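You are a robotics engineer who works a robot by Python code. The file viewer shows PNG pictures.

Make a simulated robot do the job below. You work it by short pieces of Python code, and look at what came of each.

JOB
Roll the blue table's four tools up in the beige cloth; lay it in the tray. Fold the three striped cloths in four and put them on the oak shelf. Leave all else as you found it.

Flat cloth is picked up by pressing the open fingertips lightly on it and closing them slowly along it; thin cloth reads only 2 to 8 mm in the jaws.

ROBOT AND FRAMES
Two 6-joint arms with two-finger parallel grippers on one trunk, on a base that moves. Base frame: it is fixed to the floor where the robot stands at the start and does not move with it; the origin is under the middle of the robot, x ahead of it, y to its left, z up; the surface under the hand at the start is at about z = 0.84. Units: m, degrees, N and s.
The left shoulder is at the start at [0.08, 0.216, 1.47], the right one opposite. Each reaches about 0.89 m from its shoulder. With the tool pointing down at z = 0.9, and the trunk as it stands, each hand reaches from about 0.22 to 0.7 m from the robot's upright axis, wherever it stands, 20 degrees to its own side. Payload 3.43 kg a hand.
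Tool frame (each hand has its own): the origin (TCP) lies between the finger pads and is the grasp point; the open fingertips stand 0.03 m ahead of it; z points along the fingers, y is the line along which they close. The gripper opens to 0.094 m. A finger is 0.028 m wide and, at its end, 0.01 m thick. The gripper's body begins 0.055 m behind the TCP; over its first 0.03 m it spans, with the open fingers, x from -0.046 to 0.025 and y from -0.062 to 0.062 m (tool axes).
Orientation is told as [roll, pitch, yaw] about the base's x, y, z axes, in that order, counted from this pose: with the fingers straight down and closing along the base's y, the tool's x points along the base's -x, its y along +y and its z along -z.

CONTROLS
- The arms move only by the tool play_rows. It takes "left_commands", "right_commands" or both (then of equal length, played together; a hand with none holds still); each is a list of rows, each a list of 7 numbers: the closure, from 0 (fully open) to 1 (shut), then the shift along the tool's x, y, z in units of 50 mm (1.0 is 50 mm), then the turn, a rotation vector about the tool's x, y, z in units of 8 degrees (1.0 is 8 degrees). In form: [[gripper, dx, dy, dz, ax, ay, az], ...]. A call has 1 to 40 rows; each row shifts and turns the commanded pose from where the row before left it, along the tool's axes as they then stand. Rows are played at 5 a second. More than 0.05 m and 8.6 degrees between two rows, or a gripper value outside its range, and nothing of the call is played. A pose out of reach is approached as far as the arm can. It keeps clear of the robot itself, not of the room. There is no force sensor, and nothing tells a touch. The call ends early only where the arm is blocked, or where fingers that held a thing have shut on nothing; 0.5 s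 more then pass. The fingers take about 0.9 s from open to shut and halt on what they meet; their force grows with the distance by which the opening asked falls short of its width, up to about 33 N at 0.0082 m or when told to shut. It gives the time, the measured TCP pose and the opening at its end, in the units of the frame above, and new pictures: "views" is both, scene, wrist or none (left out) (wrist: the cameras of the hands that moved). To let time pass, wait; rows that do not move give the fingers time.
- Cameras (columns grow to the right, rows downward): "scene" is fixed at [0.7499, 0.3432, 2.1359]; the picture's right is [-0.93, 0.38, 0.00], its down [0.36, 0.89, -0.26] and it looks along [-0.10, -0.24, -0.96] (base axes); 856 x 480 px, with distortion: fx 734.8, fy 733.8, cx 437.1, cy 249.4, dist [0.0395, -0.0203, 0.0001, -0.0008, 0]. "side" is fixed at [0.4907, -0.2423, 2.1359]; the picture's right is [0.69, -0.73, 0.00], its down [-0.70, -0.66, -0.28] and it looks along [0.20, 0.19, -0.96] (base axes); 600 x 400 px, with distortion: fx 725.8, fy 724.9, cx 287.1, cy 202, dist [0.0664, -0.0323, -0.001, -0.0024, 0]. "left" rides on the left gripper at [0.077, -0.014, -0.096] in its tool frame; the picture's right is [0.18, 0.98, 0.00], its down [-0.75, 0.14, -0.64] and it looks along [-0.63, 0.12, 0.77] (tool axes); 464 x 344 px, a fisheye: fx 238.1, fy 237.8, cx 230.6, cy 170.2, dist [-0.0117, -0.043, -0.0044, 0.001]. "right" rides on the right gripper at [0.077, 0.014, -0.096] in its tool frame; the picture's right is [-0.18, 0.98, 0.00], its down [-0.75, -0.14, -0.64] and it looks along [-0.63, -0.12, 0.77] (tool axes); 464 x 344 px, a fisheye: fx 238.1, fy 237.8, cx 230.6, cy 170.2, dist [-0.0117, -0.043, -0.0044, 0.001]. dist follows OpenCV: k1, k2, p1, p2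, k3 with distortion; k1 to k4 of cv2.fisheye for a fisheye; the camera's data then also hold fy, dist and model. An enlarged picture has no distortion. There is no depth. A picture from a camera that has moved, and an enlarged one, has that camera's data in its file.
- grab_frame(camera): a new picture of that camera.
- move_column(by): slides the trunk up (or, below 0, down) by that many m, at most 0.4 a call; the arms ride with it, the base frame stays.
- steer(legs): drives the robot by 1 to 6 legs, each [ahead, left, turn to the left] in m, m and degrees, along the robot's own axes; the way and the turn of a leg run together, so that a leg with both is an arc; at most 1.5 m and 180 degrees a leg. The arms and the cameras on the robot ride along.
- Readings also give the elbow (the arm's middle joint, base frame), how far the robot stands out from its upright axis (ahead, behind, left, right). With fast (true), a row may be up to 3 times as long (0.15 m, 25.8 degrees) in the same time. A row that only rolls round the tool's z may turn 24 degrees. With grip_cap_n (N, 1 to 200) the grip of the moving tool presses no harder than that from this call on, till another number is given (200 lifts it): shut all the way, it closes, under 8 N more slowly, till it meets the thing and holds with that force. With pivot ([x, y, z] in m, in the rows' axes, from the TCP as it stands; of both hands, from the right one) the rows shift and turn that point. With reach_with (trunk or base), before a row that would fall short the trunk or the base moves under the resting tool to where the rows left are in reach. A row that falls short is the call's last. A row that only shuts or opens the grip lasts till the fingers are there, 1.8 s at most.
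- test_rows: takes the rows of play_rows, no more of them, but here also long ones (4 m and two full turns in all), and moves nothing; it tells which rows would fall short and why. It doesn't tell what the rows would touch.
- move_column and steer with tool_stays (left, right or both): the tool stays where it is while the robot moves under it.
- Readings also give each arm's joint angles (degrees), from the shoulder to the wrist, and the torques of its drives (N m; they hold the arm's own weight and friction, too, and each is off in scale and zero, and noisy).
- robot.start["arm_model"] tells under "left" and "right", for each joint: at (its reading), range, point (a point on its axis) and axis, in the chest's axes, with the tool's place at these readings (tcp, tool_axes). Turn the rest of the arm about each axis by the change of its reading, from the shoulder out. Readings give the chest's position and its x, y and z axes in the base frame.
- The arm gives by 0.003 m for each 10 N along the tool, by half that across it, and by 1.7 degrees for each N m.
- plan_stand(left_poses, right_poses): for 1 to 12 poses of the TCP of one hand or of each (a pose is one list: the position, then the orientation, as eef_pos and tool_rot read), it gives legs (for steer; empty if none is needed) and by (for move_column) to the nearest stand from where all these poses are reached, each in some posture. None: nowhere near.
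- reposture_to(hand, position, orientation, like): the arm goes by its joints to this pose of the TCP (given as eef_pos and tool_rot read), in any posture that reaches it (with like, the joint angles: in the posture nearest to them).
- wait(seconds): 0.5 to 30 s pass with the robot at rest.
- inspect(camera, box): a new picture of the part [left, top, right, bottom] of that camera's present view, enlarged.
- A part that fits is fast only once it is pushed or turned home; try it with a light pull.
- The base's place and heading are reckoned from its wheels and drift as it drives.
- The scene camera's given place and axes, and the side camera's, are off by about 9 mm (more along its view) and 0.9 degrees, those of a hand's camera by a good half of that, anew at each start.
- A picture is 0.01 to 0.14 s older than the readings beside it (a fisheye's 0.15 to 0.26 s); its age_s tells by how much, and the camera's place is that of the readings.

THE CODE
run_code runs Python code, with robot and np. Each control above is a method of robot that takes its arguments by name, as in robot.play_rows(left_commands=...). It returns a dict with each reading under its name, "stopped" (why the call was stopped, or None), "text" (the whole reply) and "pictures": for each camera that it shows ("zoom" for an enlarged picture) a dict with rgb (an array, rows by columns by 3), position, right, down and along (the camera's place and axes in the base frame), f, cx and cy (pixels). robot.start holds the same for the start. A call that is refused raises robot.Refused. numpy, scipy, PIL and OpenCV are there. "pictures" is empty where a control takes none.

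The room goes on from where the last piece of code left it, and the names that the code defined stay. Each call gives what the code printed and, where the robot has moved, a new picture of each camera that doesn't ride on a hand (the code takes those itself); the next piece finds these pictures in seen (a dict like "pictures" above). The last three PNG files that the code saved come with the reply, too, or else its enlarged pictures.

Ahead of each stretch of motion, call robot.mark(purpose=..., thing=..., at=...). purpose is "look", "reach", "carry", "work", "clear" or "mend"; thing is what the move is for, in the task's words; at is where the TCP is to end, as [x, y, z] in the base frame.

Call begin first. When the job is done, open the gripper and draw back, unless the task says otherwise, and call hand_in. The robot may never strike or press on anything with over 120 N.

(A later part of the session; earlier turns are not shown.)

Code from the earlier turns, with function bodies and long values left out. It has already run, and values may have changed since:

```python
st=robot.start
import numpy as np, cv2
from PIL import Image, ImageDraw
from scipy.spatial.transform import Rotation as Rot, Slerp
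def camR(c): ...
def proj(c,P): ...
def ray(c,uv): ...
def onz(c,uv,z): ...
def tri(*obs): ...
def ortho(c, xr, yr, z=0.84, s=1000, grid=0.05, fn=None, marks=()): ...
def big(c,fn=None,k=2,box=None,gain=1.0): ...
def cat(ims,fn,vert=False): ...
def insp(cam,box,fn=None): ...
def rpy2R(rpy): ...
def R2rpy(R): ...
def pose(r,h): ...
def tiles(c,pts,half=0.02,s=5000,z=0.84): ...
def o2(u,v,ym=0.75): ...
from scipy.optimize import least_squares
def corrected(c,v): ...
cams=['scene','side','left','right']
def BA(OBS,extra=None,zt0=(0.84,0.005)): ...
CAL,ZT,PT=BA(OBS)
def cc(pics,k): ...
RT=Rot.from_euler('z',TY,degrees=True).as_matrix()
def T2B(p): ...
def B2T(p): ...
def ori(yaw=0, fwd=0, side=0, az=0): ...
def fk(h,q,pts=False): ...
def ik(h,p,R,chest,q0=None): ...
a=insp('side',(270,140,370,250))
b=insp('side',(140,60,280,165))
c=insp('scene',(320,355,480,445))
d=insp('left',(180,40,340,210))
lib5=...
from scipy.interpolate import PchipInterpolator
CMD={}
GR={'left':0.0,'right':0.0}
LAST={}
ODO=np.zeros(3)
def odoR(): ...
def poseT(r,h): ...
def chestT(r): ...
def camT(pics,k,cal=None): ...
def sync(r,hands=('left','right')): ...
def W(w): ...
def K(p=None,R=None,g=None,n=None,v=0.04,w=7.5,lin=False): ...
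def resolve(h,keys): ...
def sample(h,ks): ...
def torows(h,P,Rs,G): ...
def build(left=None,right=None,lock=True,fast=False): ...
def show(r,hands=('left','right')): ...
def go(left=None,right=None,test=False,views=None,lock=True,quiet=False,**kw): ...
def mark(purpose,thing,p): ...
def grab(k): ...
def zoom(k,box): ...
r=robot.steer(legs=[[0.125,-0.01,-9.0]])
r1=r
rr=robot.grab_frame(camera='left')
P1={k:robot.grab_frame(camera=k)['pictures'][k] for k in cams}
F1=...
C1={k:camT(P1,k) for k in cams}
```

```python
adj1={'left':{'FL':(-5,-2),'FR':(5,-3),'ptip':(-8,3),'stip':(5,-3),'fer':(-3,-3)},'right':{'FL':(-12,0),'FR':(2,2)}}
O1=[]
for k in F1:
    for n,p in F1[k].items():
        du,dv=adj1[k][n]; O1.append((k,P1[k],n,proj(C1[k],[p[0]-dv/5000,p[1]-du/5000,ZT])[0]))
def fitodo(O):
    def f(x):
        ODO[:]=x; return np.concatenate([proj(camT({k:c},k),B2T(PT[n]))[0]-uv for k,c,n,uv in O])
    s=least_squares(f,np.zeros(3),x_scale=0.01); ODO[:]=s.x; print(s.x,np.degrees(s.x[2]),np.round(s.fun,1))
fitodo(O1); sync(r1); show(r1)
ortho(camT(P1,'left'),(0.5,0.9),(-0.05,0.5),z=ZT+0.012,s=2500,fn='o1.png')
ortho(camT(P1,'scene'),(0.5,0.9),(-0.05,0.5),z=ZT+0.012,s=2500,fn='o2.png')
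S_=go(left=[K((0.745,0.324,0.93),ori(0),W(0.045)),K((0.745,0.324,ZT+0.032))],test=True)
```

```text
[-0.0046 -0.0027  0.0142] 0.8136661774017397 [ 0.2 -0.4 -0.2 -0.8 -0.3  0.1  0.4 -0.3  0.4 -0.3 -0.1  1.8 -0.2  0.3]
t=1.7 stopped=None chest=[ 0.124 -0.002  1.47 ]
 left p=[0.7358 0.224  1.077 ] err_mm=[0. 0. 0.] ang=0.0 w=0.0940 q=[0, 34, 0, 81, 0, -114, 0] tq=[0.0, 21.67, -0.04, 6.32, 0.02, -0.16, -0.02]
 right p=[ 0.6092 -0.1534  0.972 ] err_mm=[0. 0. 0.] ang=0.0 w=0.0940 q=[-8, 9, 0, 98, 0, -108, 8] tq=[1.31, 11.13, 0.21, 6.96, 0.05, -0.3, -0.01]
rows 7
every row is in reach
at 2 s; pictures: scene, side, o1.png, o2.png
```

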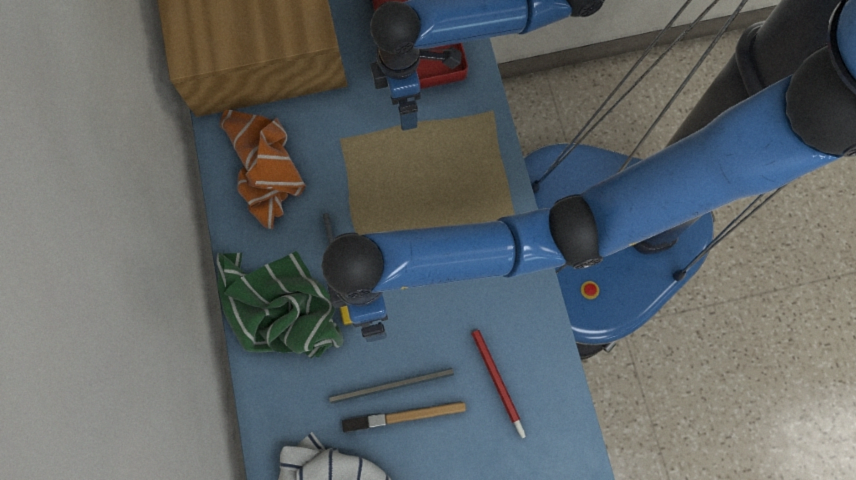

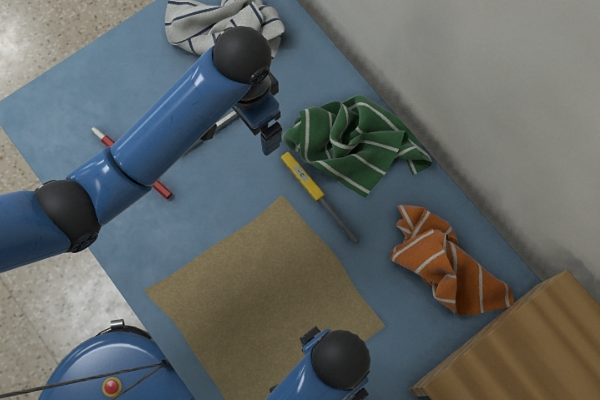

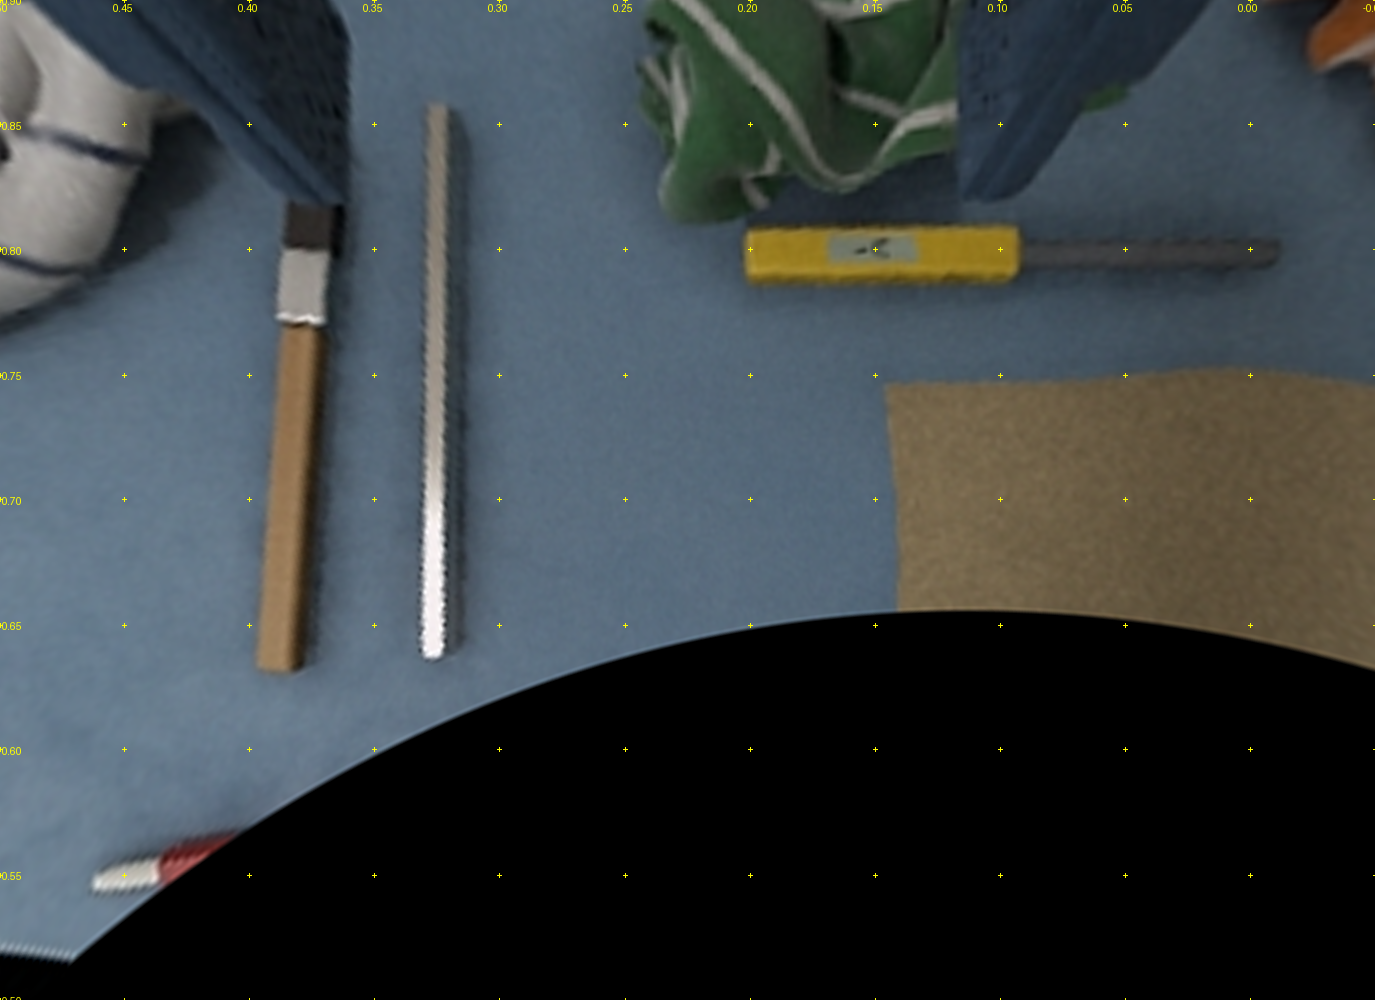

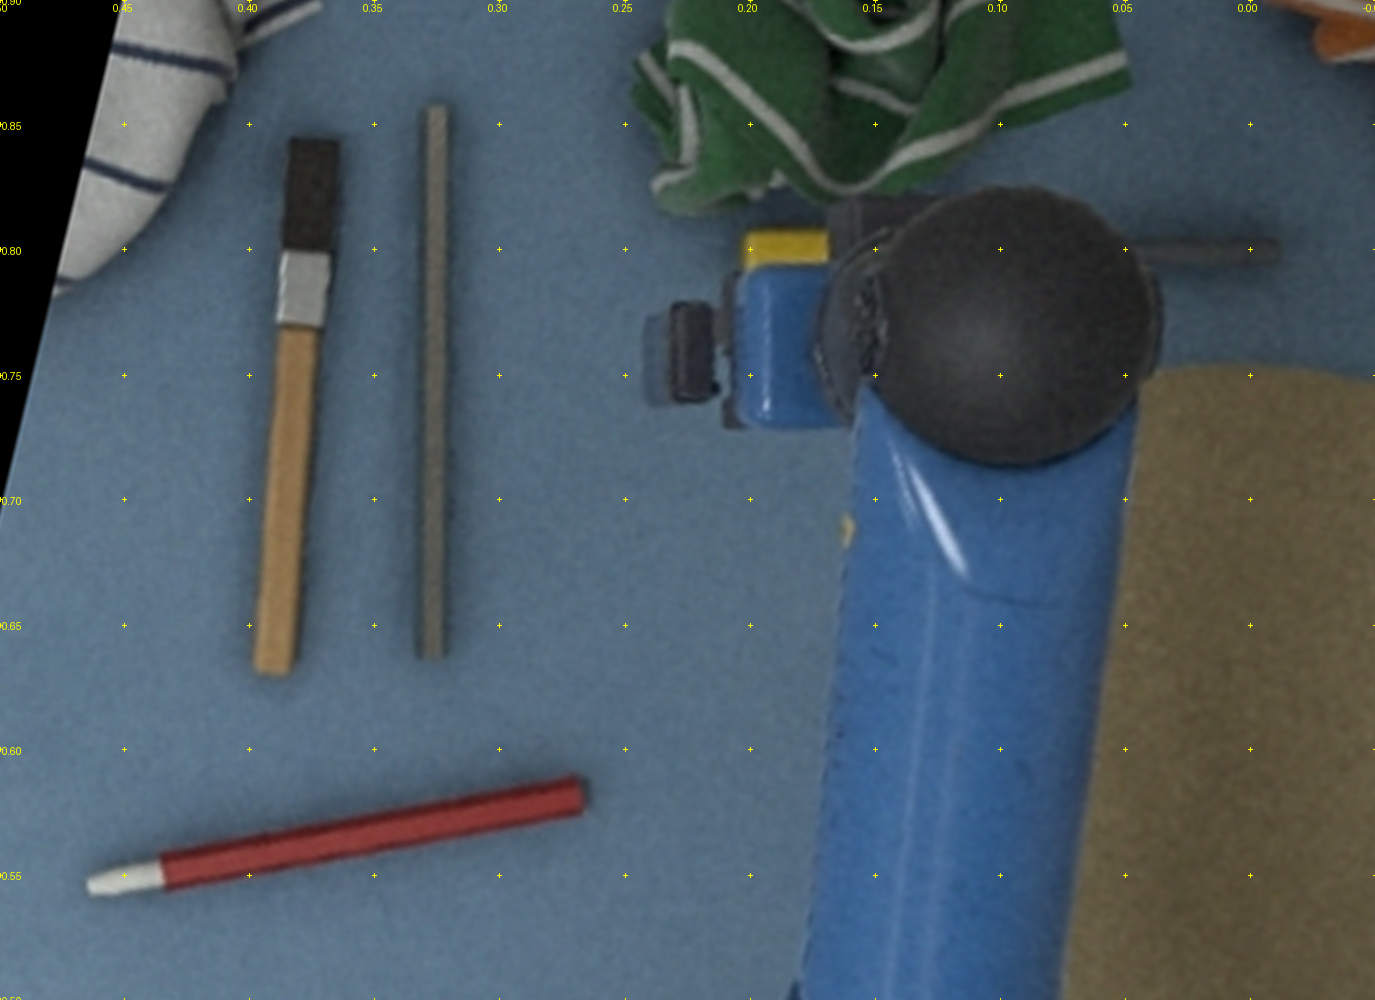

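```python
mark('reach','hex rod',(0.747,0.326,ZT+0.032))
r=go(left=[K((0.747,0.322,0.94),ori(-0.5),W(0.045)),K((0.747,0.326,ZT+0.047),n=2),K((0.747,0.326,ZT+0.032),n=2)],views='wrist')
P2=r['pictures']; r2=r
big(P2['left'],'w.png',k=3,gain=1.3)
ortho(camT(P2,'left'),(0.65,0.95),(0.15,0.5),z=ZT+0.012,s=2500,fn='o1.png')
```

```text
rows 9 t=3.9 stopped=None chest=[ 0.12  -0.002  1.47 ]
 left p=[0.745  0.3264 0.8704] err_mm=[-2.   0.4  1.8] ang=0.2 w=0.0452 q=[11, 48, 0, 15, 0, -63, -12] tq=[-0.13, 23.96, 0.09, 5.17, -0.01, -0.15, 0.01]
at 4 s; pictures: scene, side, w.png, o1.png
```

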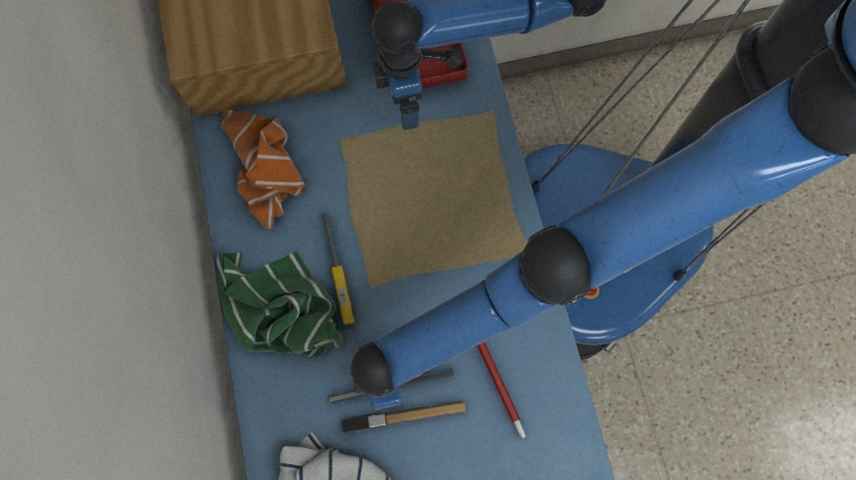

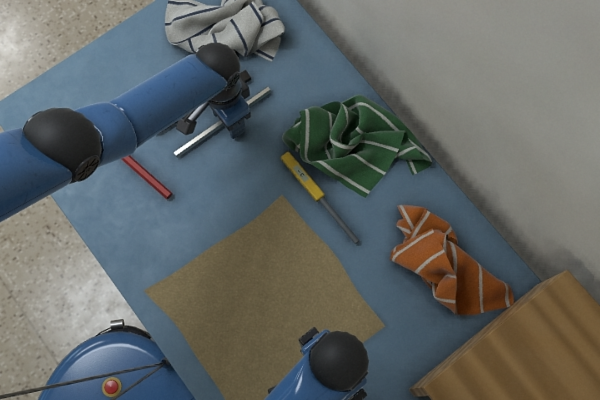

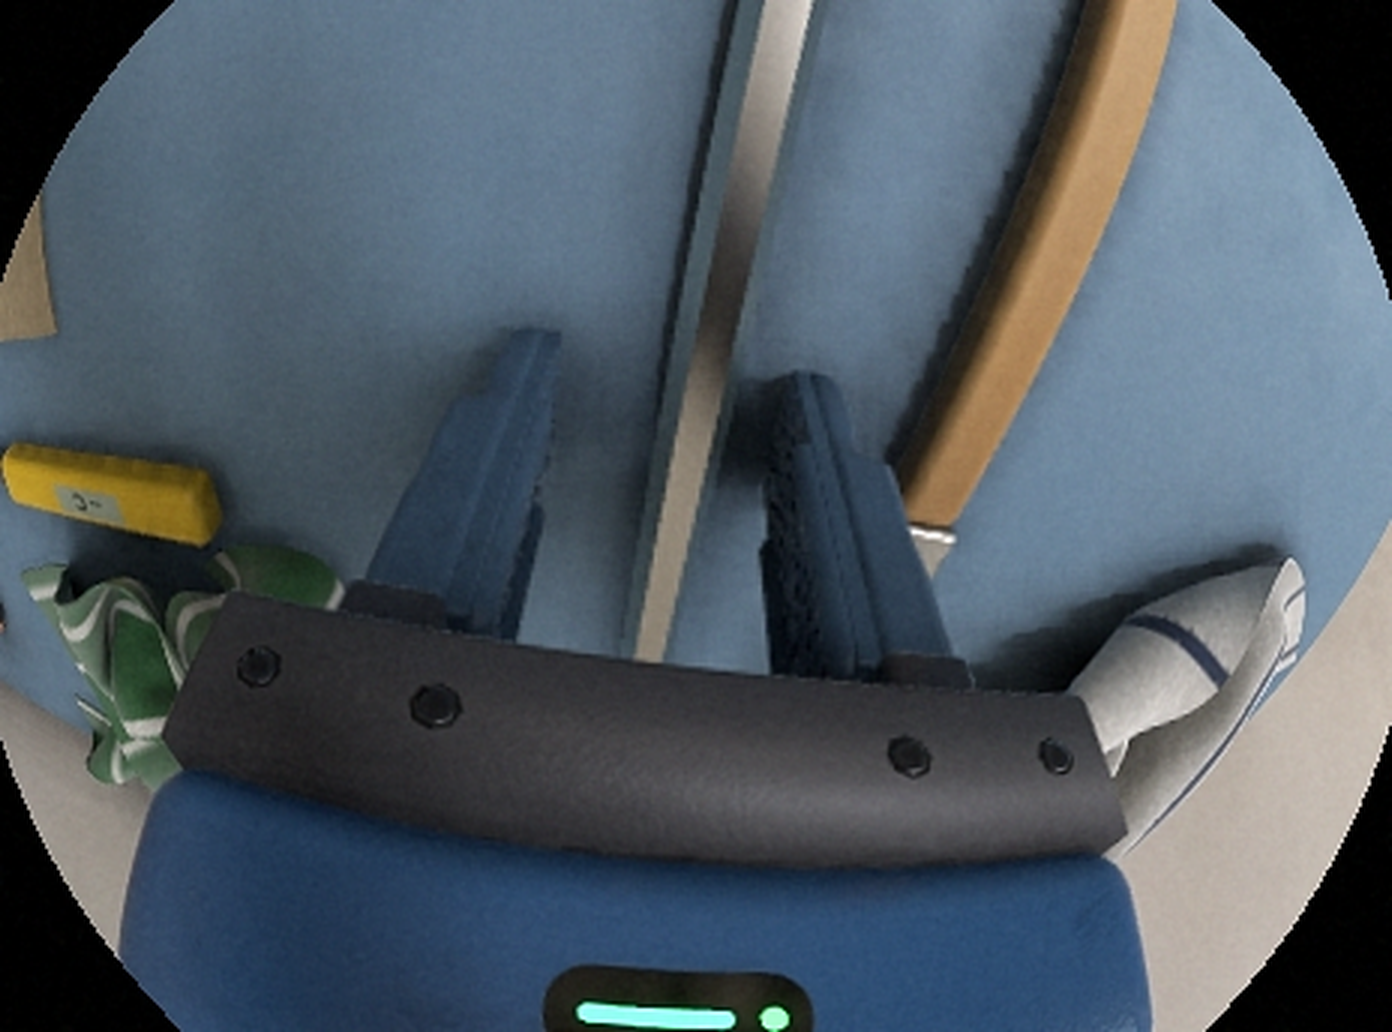

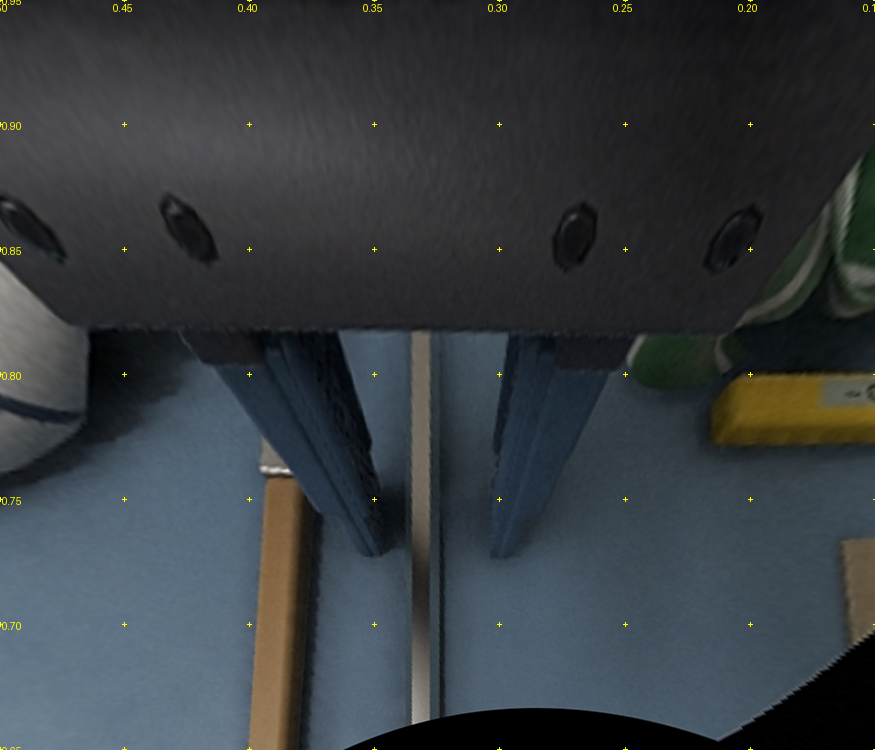

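```python
P2={k:robot.grab_frame(camera=k)['pictures'][k] for k in cams}
C2={k:camT(P2,k) for k in cams}
print(r2['text'])
F2={'left':{'FL':tuple(B2T(PT['FL'])),'fer':tuple(B2T(PT['fer']))},'right':{'FL':tuple(B2T(PT['FL'])),'FR':tuple(B2T(PT['FR']))}}
cat([tiles(C2[k],F2[k],half=0.03) for k in F2],'t.png',vert=True)
```

```text
clock: 3.9
left_eef_pos: [0.7944, 0.1979, 0.8704]
left_tool_rot: [-0.1, -0.1, -10.3]
left_width: 0.0452
left_joint angles: [10.9, 47.6, 0.0, 15.2, 0.1, -62.7, -12.2]
left_joint torques: [-0.13, 23.96, 0.09, 5.17, -0.01, -0.15, 0.01]
left_elbow: [0.528, 0.19, 1.254]
right_eef_pos: [0.5774, -0.2515, 0.973]
right_tool_rot: [0.0, 0.0, -9.2]
right_width: 0.094
right_joint angles: [-8.3, 9.4, 0.0, 97.9, 0.0, -107.4, 8.3]
right_joint torques: [1.49, 11.59, 0.29, 6.88, 0.02, -0.2, -0.04]
right_elbow: [0.263, -0.247, 1.119]
left joints allow a turn about the tool's z of: [160.0, -180.0]
trunk travel left (down, up): [-0.802, 0.038]
robot x, y, heading: [0.1246, -0.0178, -9.3]
stands out: [0.68, 0.39, 0.37, 0.34]
chest position: [0.1227, -0.0199, 1.4703]
chest axes: [[0.9874, -0.1584, -0.0002], [0.1584, 0.9874, 0.0], [0.0002, -0.0001, 1.0]]
at 4 s; pictures: t.png
```

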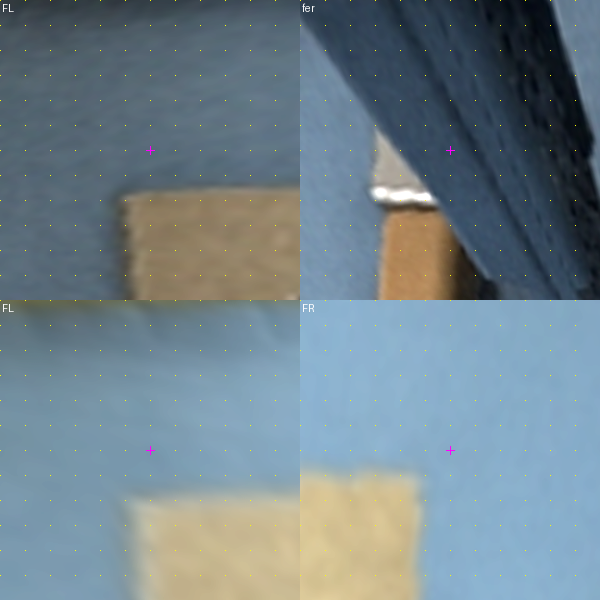

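```python
adj2={'left':{'FL':(-28,43),'fer':(-32,52)},'right':{'FL':(-22,47),'FR':(-28,24)}}
O2=[]
for k in F2:
    for n,p in F2[k].items():
        du,dv=adj2[k][n]; O2.append((k,P2[k],n,proj(C2[k],[p[0]-dv/5000,p[1]-du/5000,p[2]])[0]))
def f(x):
    ODO[:]=x[:3]; return np.concatenate([proj(camT({k:c},k),B2T(PT[n])+[0,0,x[3]])[0]-uv for k,c,n,uv in O2])
s=least_squares(f,np.zeros(4),x_scale=0.01); print(s.x,np.round(s.fun,1))
fitodo(O2); sync(r2); show(r2)
ortho(camT(P2,'left'),(0.65,0.95),(0.15,0.5),z=ZT+0.012,s=2500,fn='o1.png')
```

```text
[ 0.0025 -0.0012  0.0044  0.0003] [-0.   0.2 -0.1 -0.3  0.5  0.4  0.1 -0.3]
[ 0.0023 -0.0013  0.0044] 0.2508682245447506 [ 0.2  0.2 -0.2 -0.3  0.4  0.4  0.2 -0.3]
t=3.9 stopped=None chest=[ 0.127 -0.001  1.47 ]
 left p=[0.7551 0.3205 0.8704] err_mm=[0. 0. 0.] ang=0.0 w=0.0452 q=[11, 48, 0, 15, 0, -63, -12] tq=[-0.13, 23.96, 0.09, 5.17, -0.01, -0.15, 0.01]
 right p=[ 0.6123 -0.1577  0.973 ] err_mm=[0. 0. 0.] ang=0.0 w=0.0940 q=[-8, 9, 0, 98, 0, -107, 8] tq=[1.49, 11.59, 0.29, 6.88, 0.02, -0.2, -0.04]
at 4 s; pictures: o1.png
```

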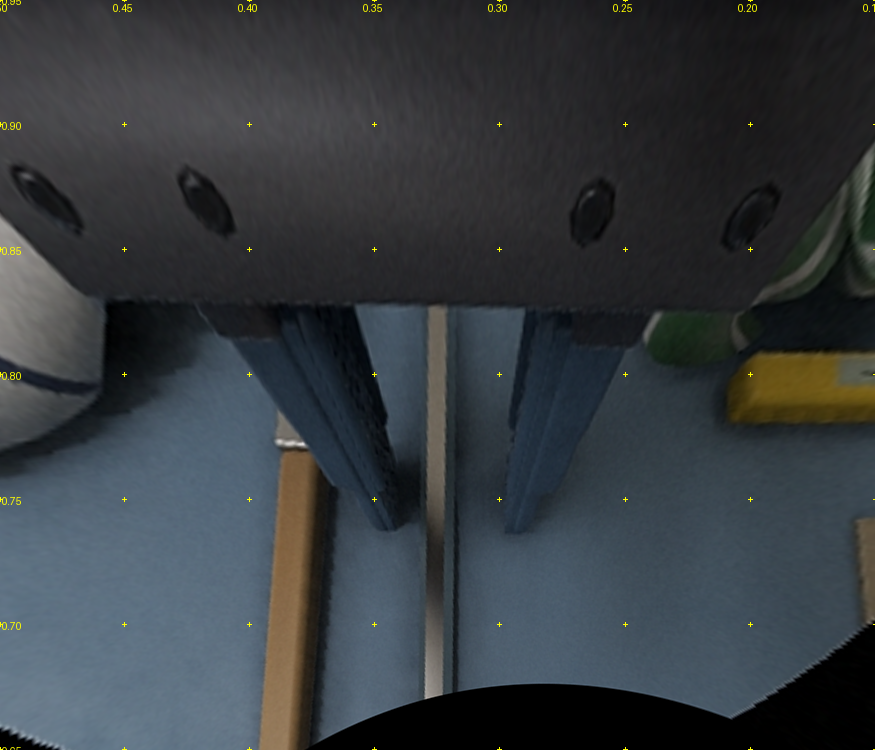

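```python
r=go(left=[K((0.748,0.3252,ZT+0.033),ori(-0.5),W(0.03),n=2),K(g=1,n=1)],grip_cap_n=25)
wd=r['left_width']
assert 0.008<wd<0.018
mark('carry','hex rod',(0.617,-0.003,ZT+0.037))
r=go(left=[K((0.742,0.32,0.905),ori(-1),n=2),K((0.66,0.17,0.925),ori(-48),n=6),K((0.617,0.0,0.905),ori(-90),n=6),K((0.617,-0.003,ZT+0.037),n=3)],views='wrist')
big(r['pictures']['left'],'w.png',k=3,gain=1.3)
```

```text
rows 3 t=5.6 stopped=None chest=[ 0.126 -0.001  1.47 ]
 left p=[0.7471 0.3252 0.8704] err_mm=[-0.9  0.   0.8] ang=0.3 w=0.0134 q=[12, 42, 0, 27, 0, -69, -12] tq=[-0.26, 23.47, -0.23, 5.38, 0.1, 0.06, -0.04]
rows 17 t=9.6 stopped=None chest=[ 0.127 -0.001  1.47 ]
 left p=[ 0.6178 -0.0034  0.8727] err_mm=[ 0.8 -0.4 -0.9] ang=0.5 w=0.0134 q=[-28, 19, 0, 67, 0, -86, -62] tq=[-0.33, 17.74, -0.2, 7.33, 0.05, -0.14, -0.01]
at 10 s; pictures: scene, side, w.png
```

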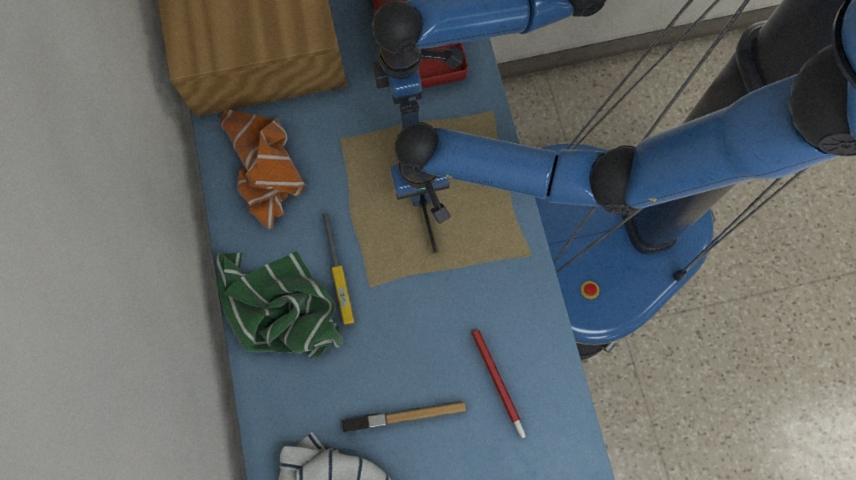

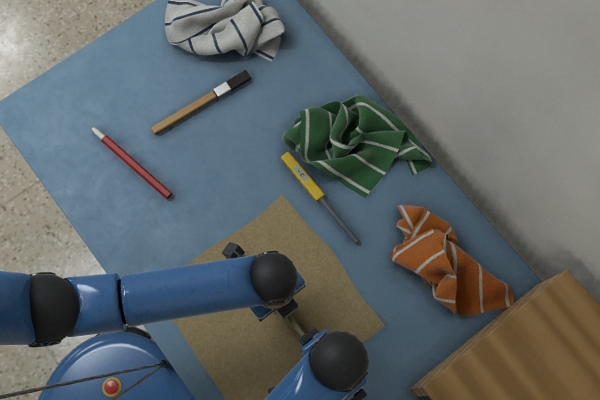

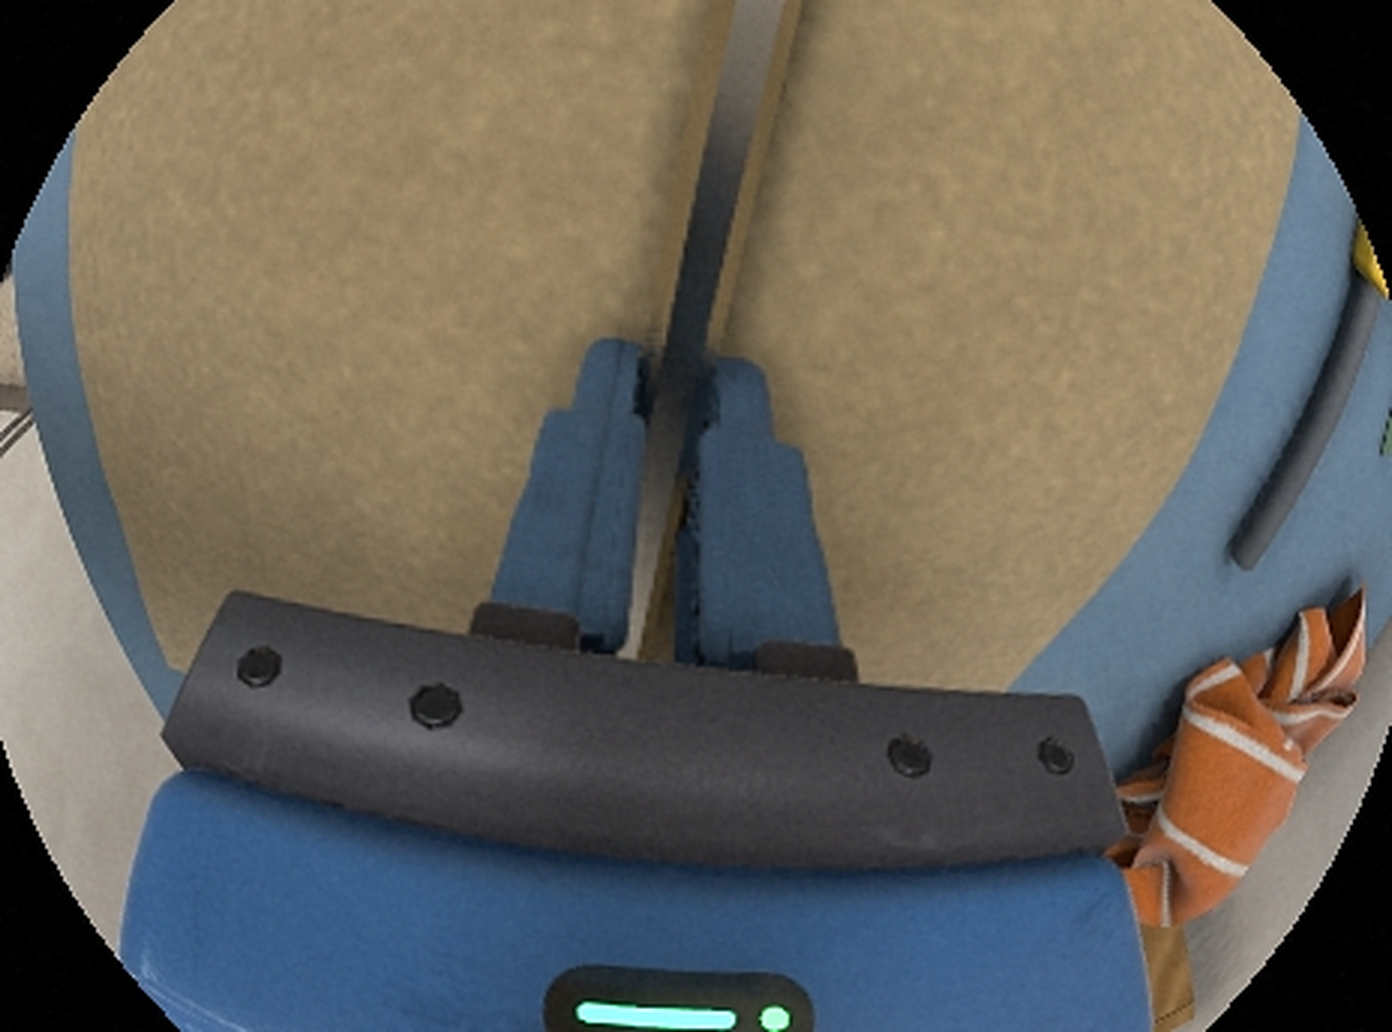

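```python
mark('clear','hex rod',(0.62,0.0,0.905))
r=go(left=[K(g=W(0.024),n=1)])
mark('reach','brush',(0.73,0.383,ZT+0.034))
L=[K((0.618,0.0,0.905),n=2),K((0.67,0.2,0.93),ori(-48),W(0.04),n=6),K((0.727,0.38,0.91),ori(-4),n=6),K((0.73,0.383,ZT+0.034),n=3)]
Rr=[K(n=2),K((0.645,-0.165,0.995),ori(45),W(0.07),n=6),K((0.68,-0.16,1.005),ori(90),W(0.045),n=7),K(n=2)]
go(left=L,right=Rr,test=True,lock=False)
r=go(left=L,right=Rr,lock=False)
r=go(left=[K(g=1,n=1)],views='wrist')
big(r['pictures']['left'],'w.png',k=2,gain=1.3)
ortho(grab('scene'),(0.4,0.85),(-0.25,0.25),z=ZT+0.012,s=2000,fn='o1.png')
```

```text
rows 1 t=10.4 stopped=None chest=[ 0.127 -0.001  1.47 ]
 left p=[ 0.6172 -0.0033  0.8732] err_mm=[ 0.2 -0.3 -0.4] ang=0.2 w=0.0244 q=[-28, 19, 0, 67, 0, -86, -62] tq=[-0.08, 17.95, -0.27, 6.54, -0.04, -0.07, -0.08]
rows 17
every row is in reach
rows 17 t=14.2 stopped=None chest=[ 0.127 -0.001  1.47 ]
 left p=[0.7298 0.383  0.8706] err_mm=[-0.2  0.  -0. ] ang=0.2 w=0.0406 q=[18, 41, 0, 29, 0, -70, -22] tq=[0.25, 22.87, 0.01, 6.01, 0.0, -0.04, -0.05]
 right p=[ 0.68   -0.1599  1.0051] err_mm=[-0.   0.1  0.1] ang=0.0 w=0.0450 q=[-7, 21, 0, 88, 0, -108, -83] tq=[1.4, 14.18, 0.38, 7.04, -0.01, -0.18, 0.02]
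rows 1 t=15.8 stopped=None chest=[ 0.127 -0.001  1.47 ]
 left p=[0.7299 0.3824 0.8704] err_mm=[-0.1 -0.6 -0.2] ang=0.2 w=0.0150 q=[18, 41, 0, 29, 0, -70, -22] tq=[-0.25, 23.81, 0.14, 5.78, -0.08, -0.09, 0.01]
at 16 s; pictures: scene, side, w.png, o1.png
```

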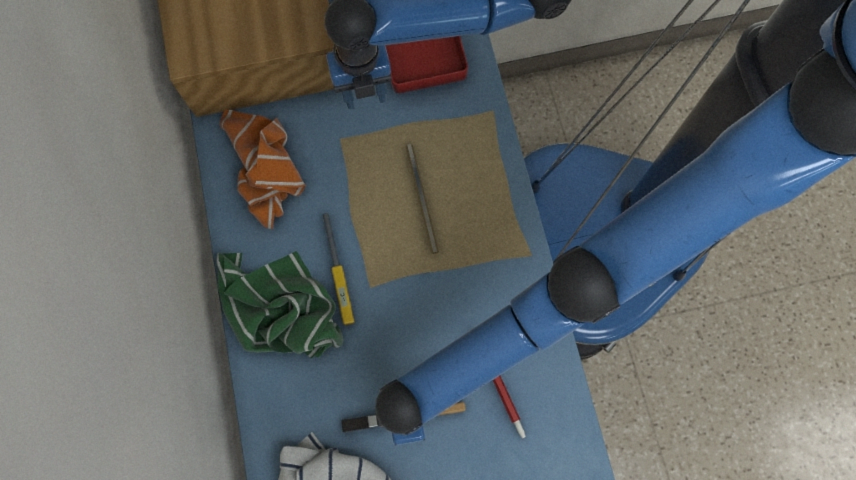

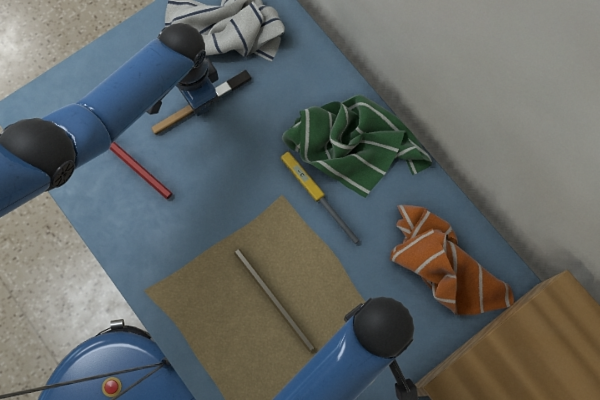

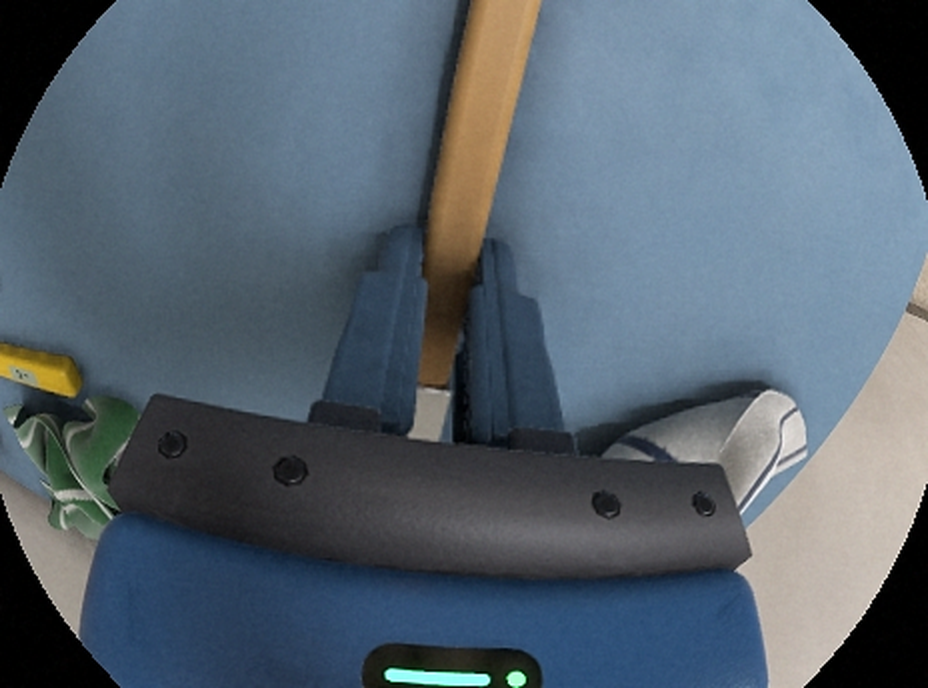

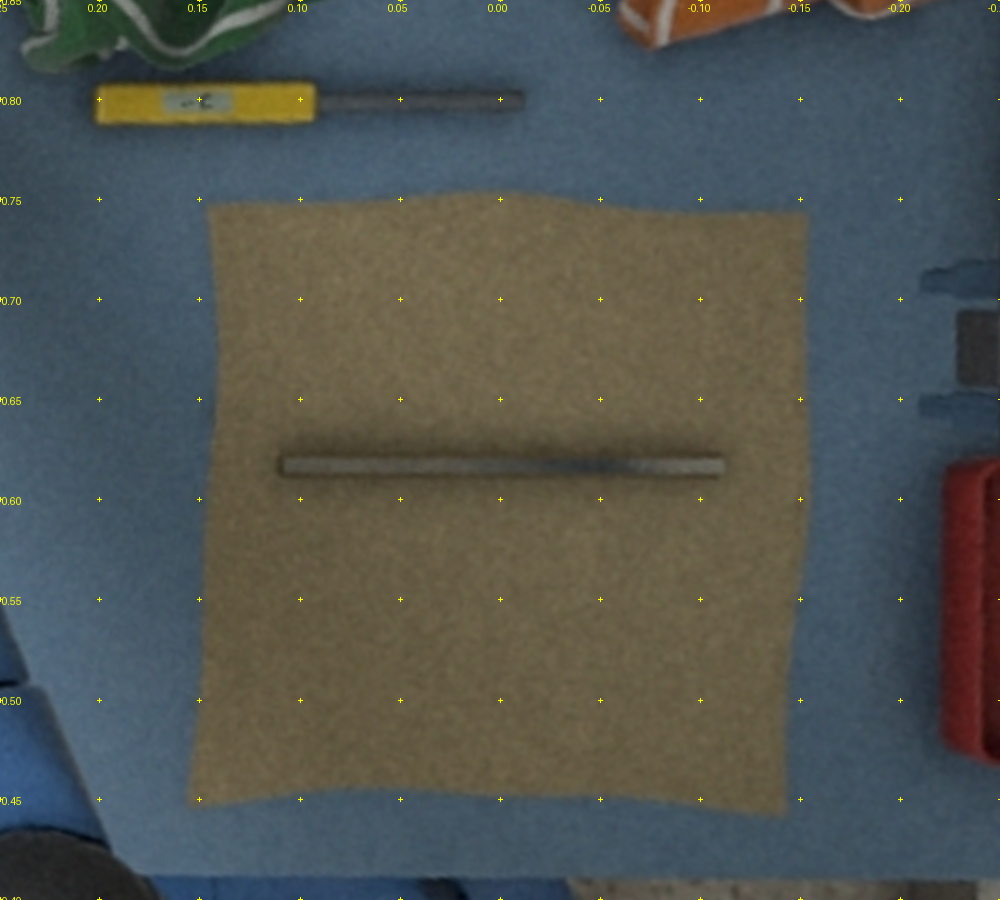

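```python
mark('carry','brush',(0.637,0.003,ZT+0.045))
r=go(left=[K((0.726,0.375,0.905),ori(-5),n=2),K((0.67,0.19,0.925),ori(-48),n=6),K((0.637,0.006,0.91),ori(-90),n=6),K((0.637,0.003,ZT+0.0448),n=3)],views='wrist')
big(r['pictures']['left'],'w.png',k=2,gain=1.3)
ortho(camT(r['pictures'],'left'),(0.55,0.7),(-0.15,0.15),z=ZT+0.014,s=4000,fn='o1.png',grid=0.01*2)
```

```text
rows 17 t=19.5 stopped=None chest=[ 0.126 -0.001  1.47 ]
 left p=[0.6375 0.0018 0.883 ] err_mm=[ 0.5 -1.2  1.6] ang=0.2 w=0.0150 q=[-26, 21, 0, 65, 0, -86, -64] tq=[0.21, 15.45, 0.5, 4.74, -0.03, 0.18, -0.03]
at 20 s; pictures: scene, side, w.png, o1.png
```

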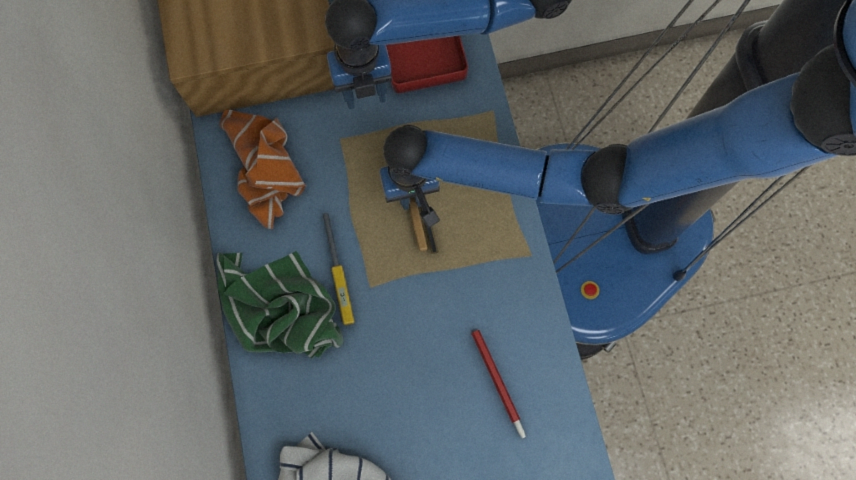

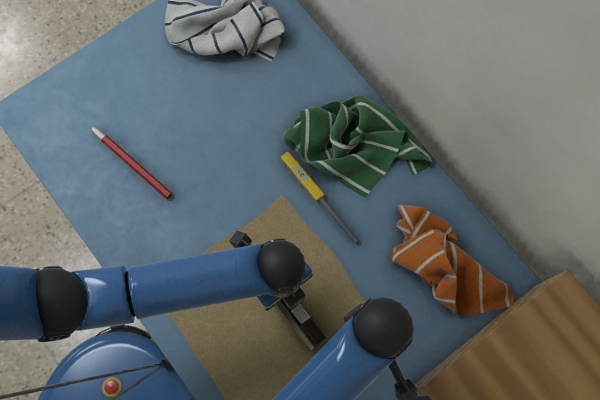

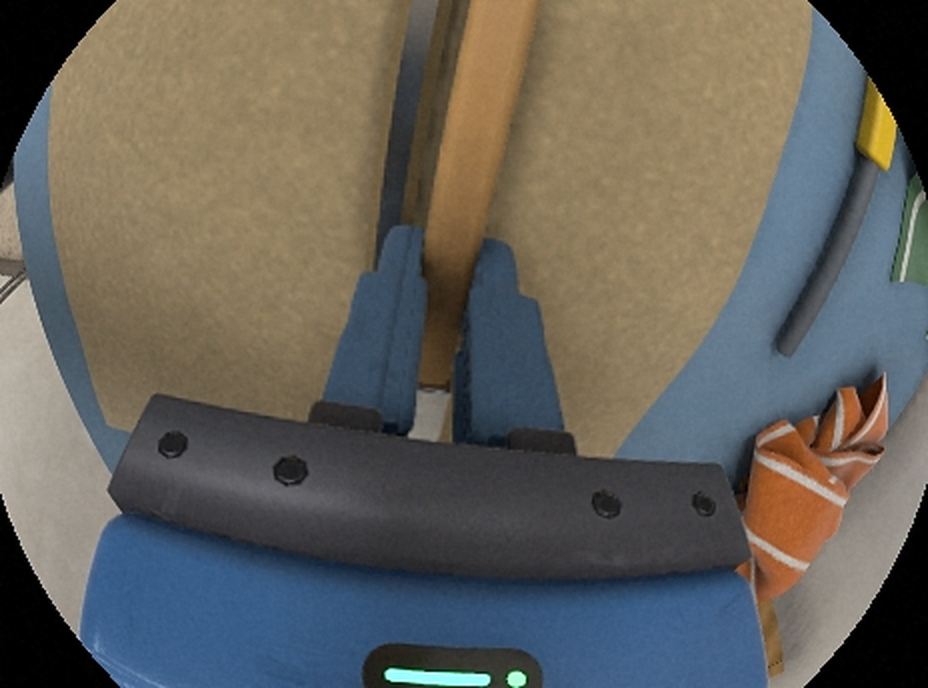

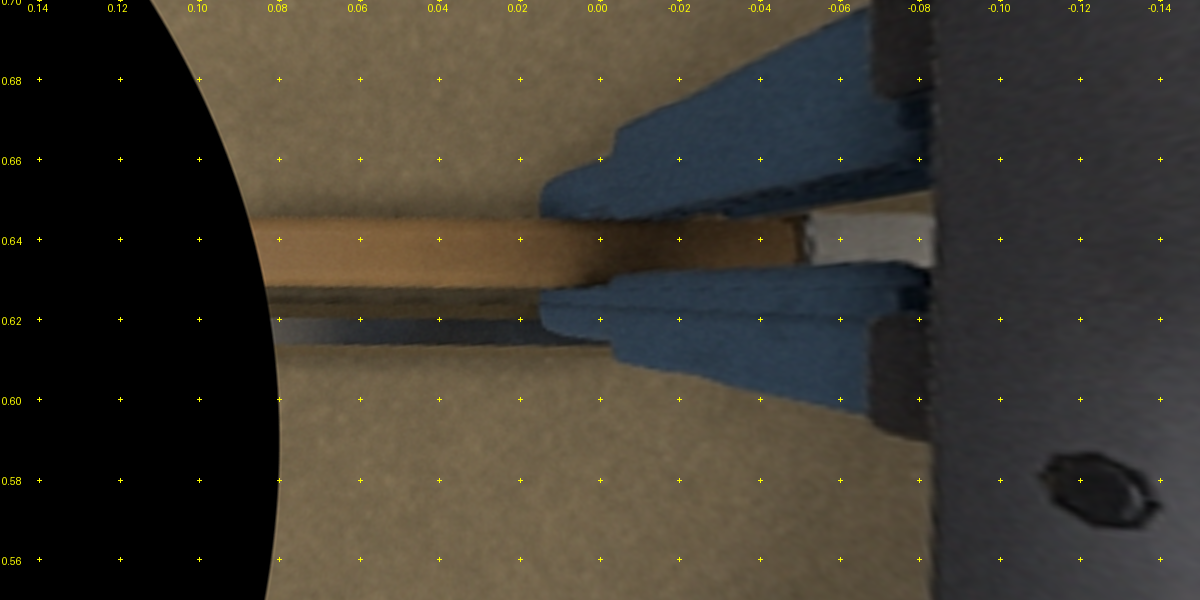

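```python
mark('clear','brush',(0.637,0.003,0.91))
r=go(left=[K((0.637,0.003,0.884),n=1),K(g=W(0.024),n=1)])
mark('reach','marker',(0.565,0.360,0.8705))
r=go(left=[K((0.635,0.01,0.915),n=2),K((0.59,0.22,0.925),ori(-84),W(0.04),n=5),K((0.566,0.355,0.90),ori(-79.7),n=4),K((0.565,0.360,0.8705),n=2)])
r=go(left=[K(g=1,n=1)],views='wrist')
big(r['pictures']['left'],'w.png',k=2,gain=1.3)
cat([ortho(grab('scene'),(0.55,0.7),(-0.17,0.17),z=ZT+0.014,s=4000,grid=0.02),ortho(grab('side'),(0.55,0.7),(-0.17,0.17),z=ZT+0.014,s=4000,grid=0.02)],'o1.png',vert=True)
```

```text
rows 2 t=20.5 stopped=None chest=[ 0.127 -0.001  1.47 ]
 left p=[0.637  0.0019 0.8838] err_mm=[-0.  -1.1 -0.2] ang=0.2 w=0.0240 q=[-26, 21, 0, 65, 0, -86, -64] tq=[-0.15, 18.32, 0.2, 7.15, -0.05, -0.08, 0.02]
rows 14 t=23.8 stopped=None chest=[ 0.127 -0.001  1.47 ]
 left p=[0.5652 0.3598 0.8703] err_mm=[ 0.2 -0.2 -0.2] ang=0.2 w=0.0398 q=[22, 5, 0, 85, 0, -90, -102] tq=[-0.63, 12.56, 0.15, 6.32, -0.08, -0.05, 0.08]
rows 1 t=25.3 stopped=None chest=[ 0.127 -0.001  1.47 ]
 left p=[0.5644 0.3595 0.8702] err_mm=[-0.6 -0.5 -0.3] ang=0.1 w=0.0146 q=[22, 5, 0, 85, 0, -90, -102] tq=[0.03, 11.38, 0.07, 6.52, 0.12, -0.18, 0.0]
at 25 s; pictures: scene, side, w.png, o1.png
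```

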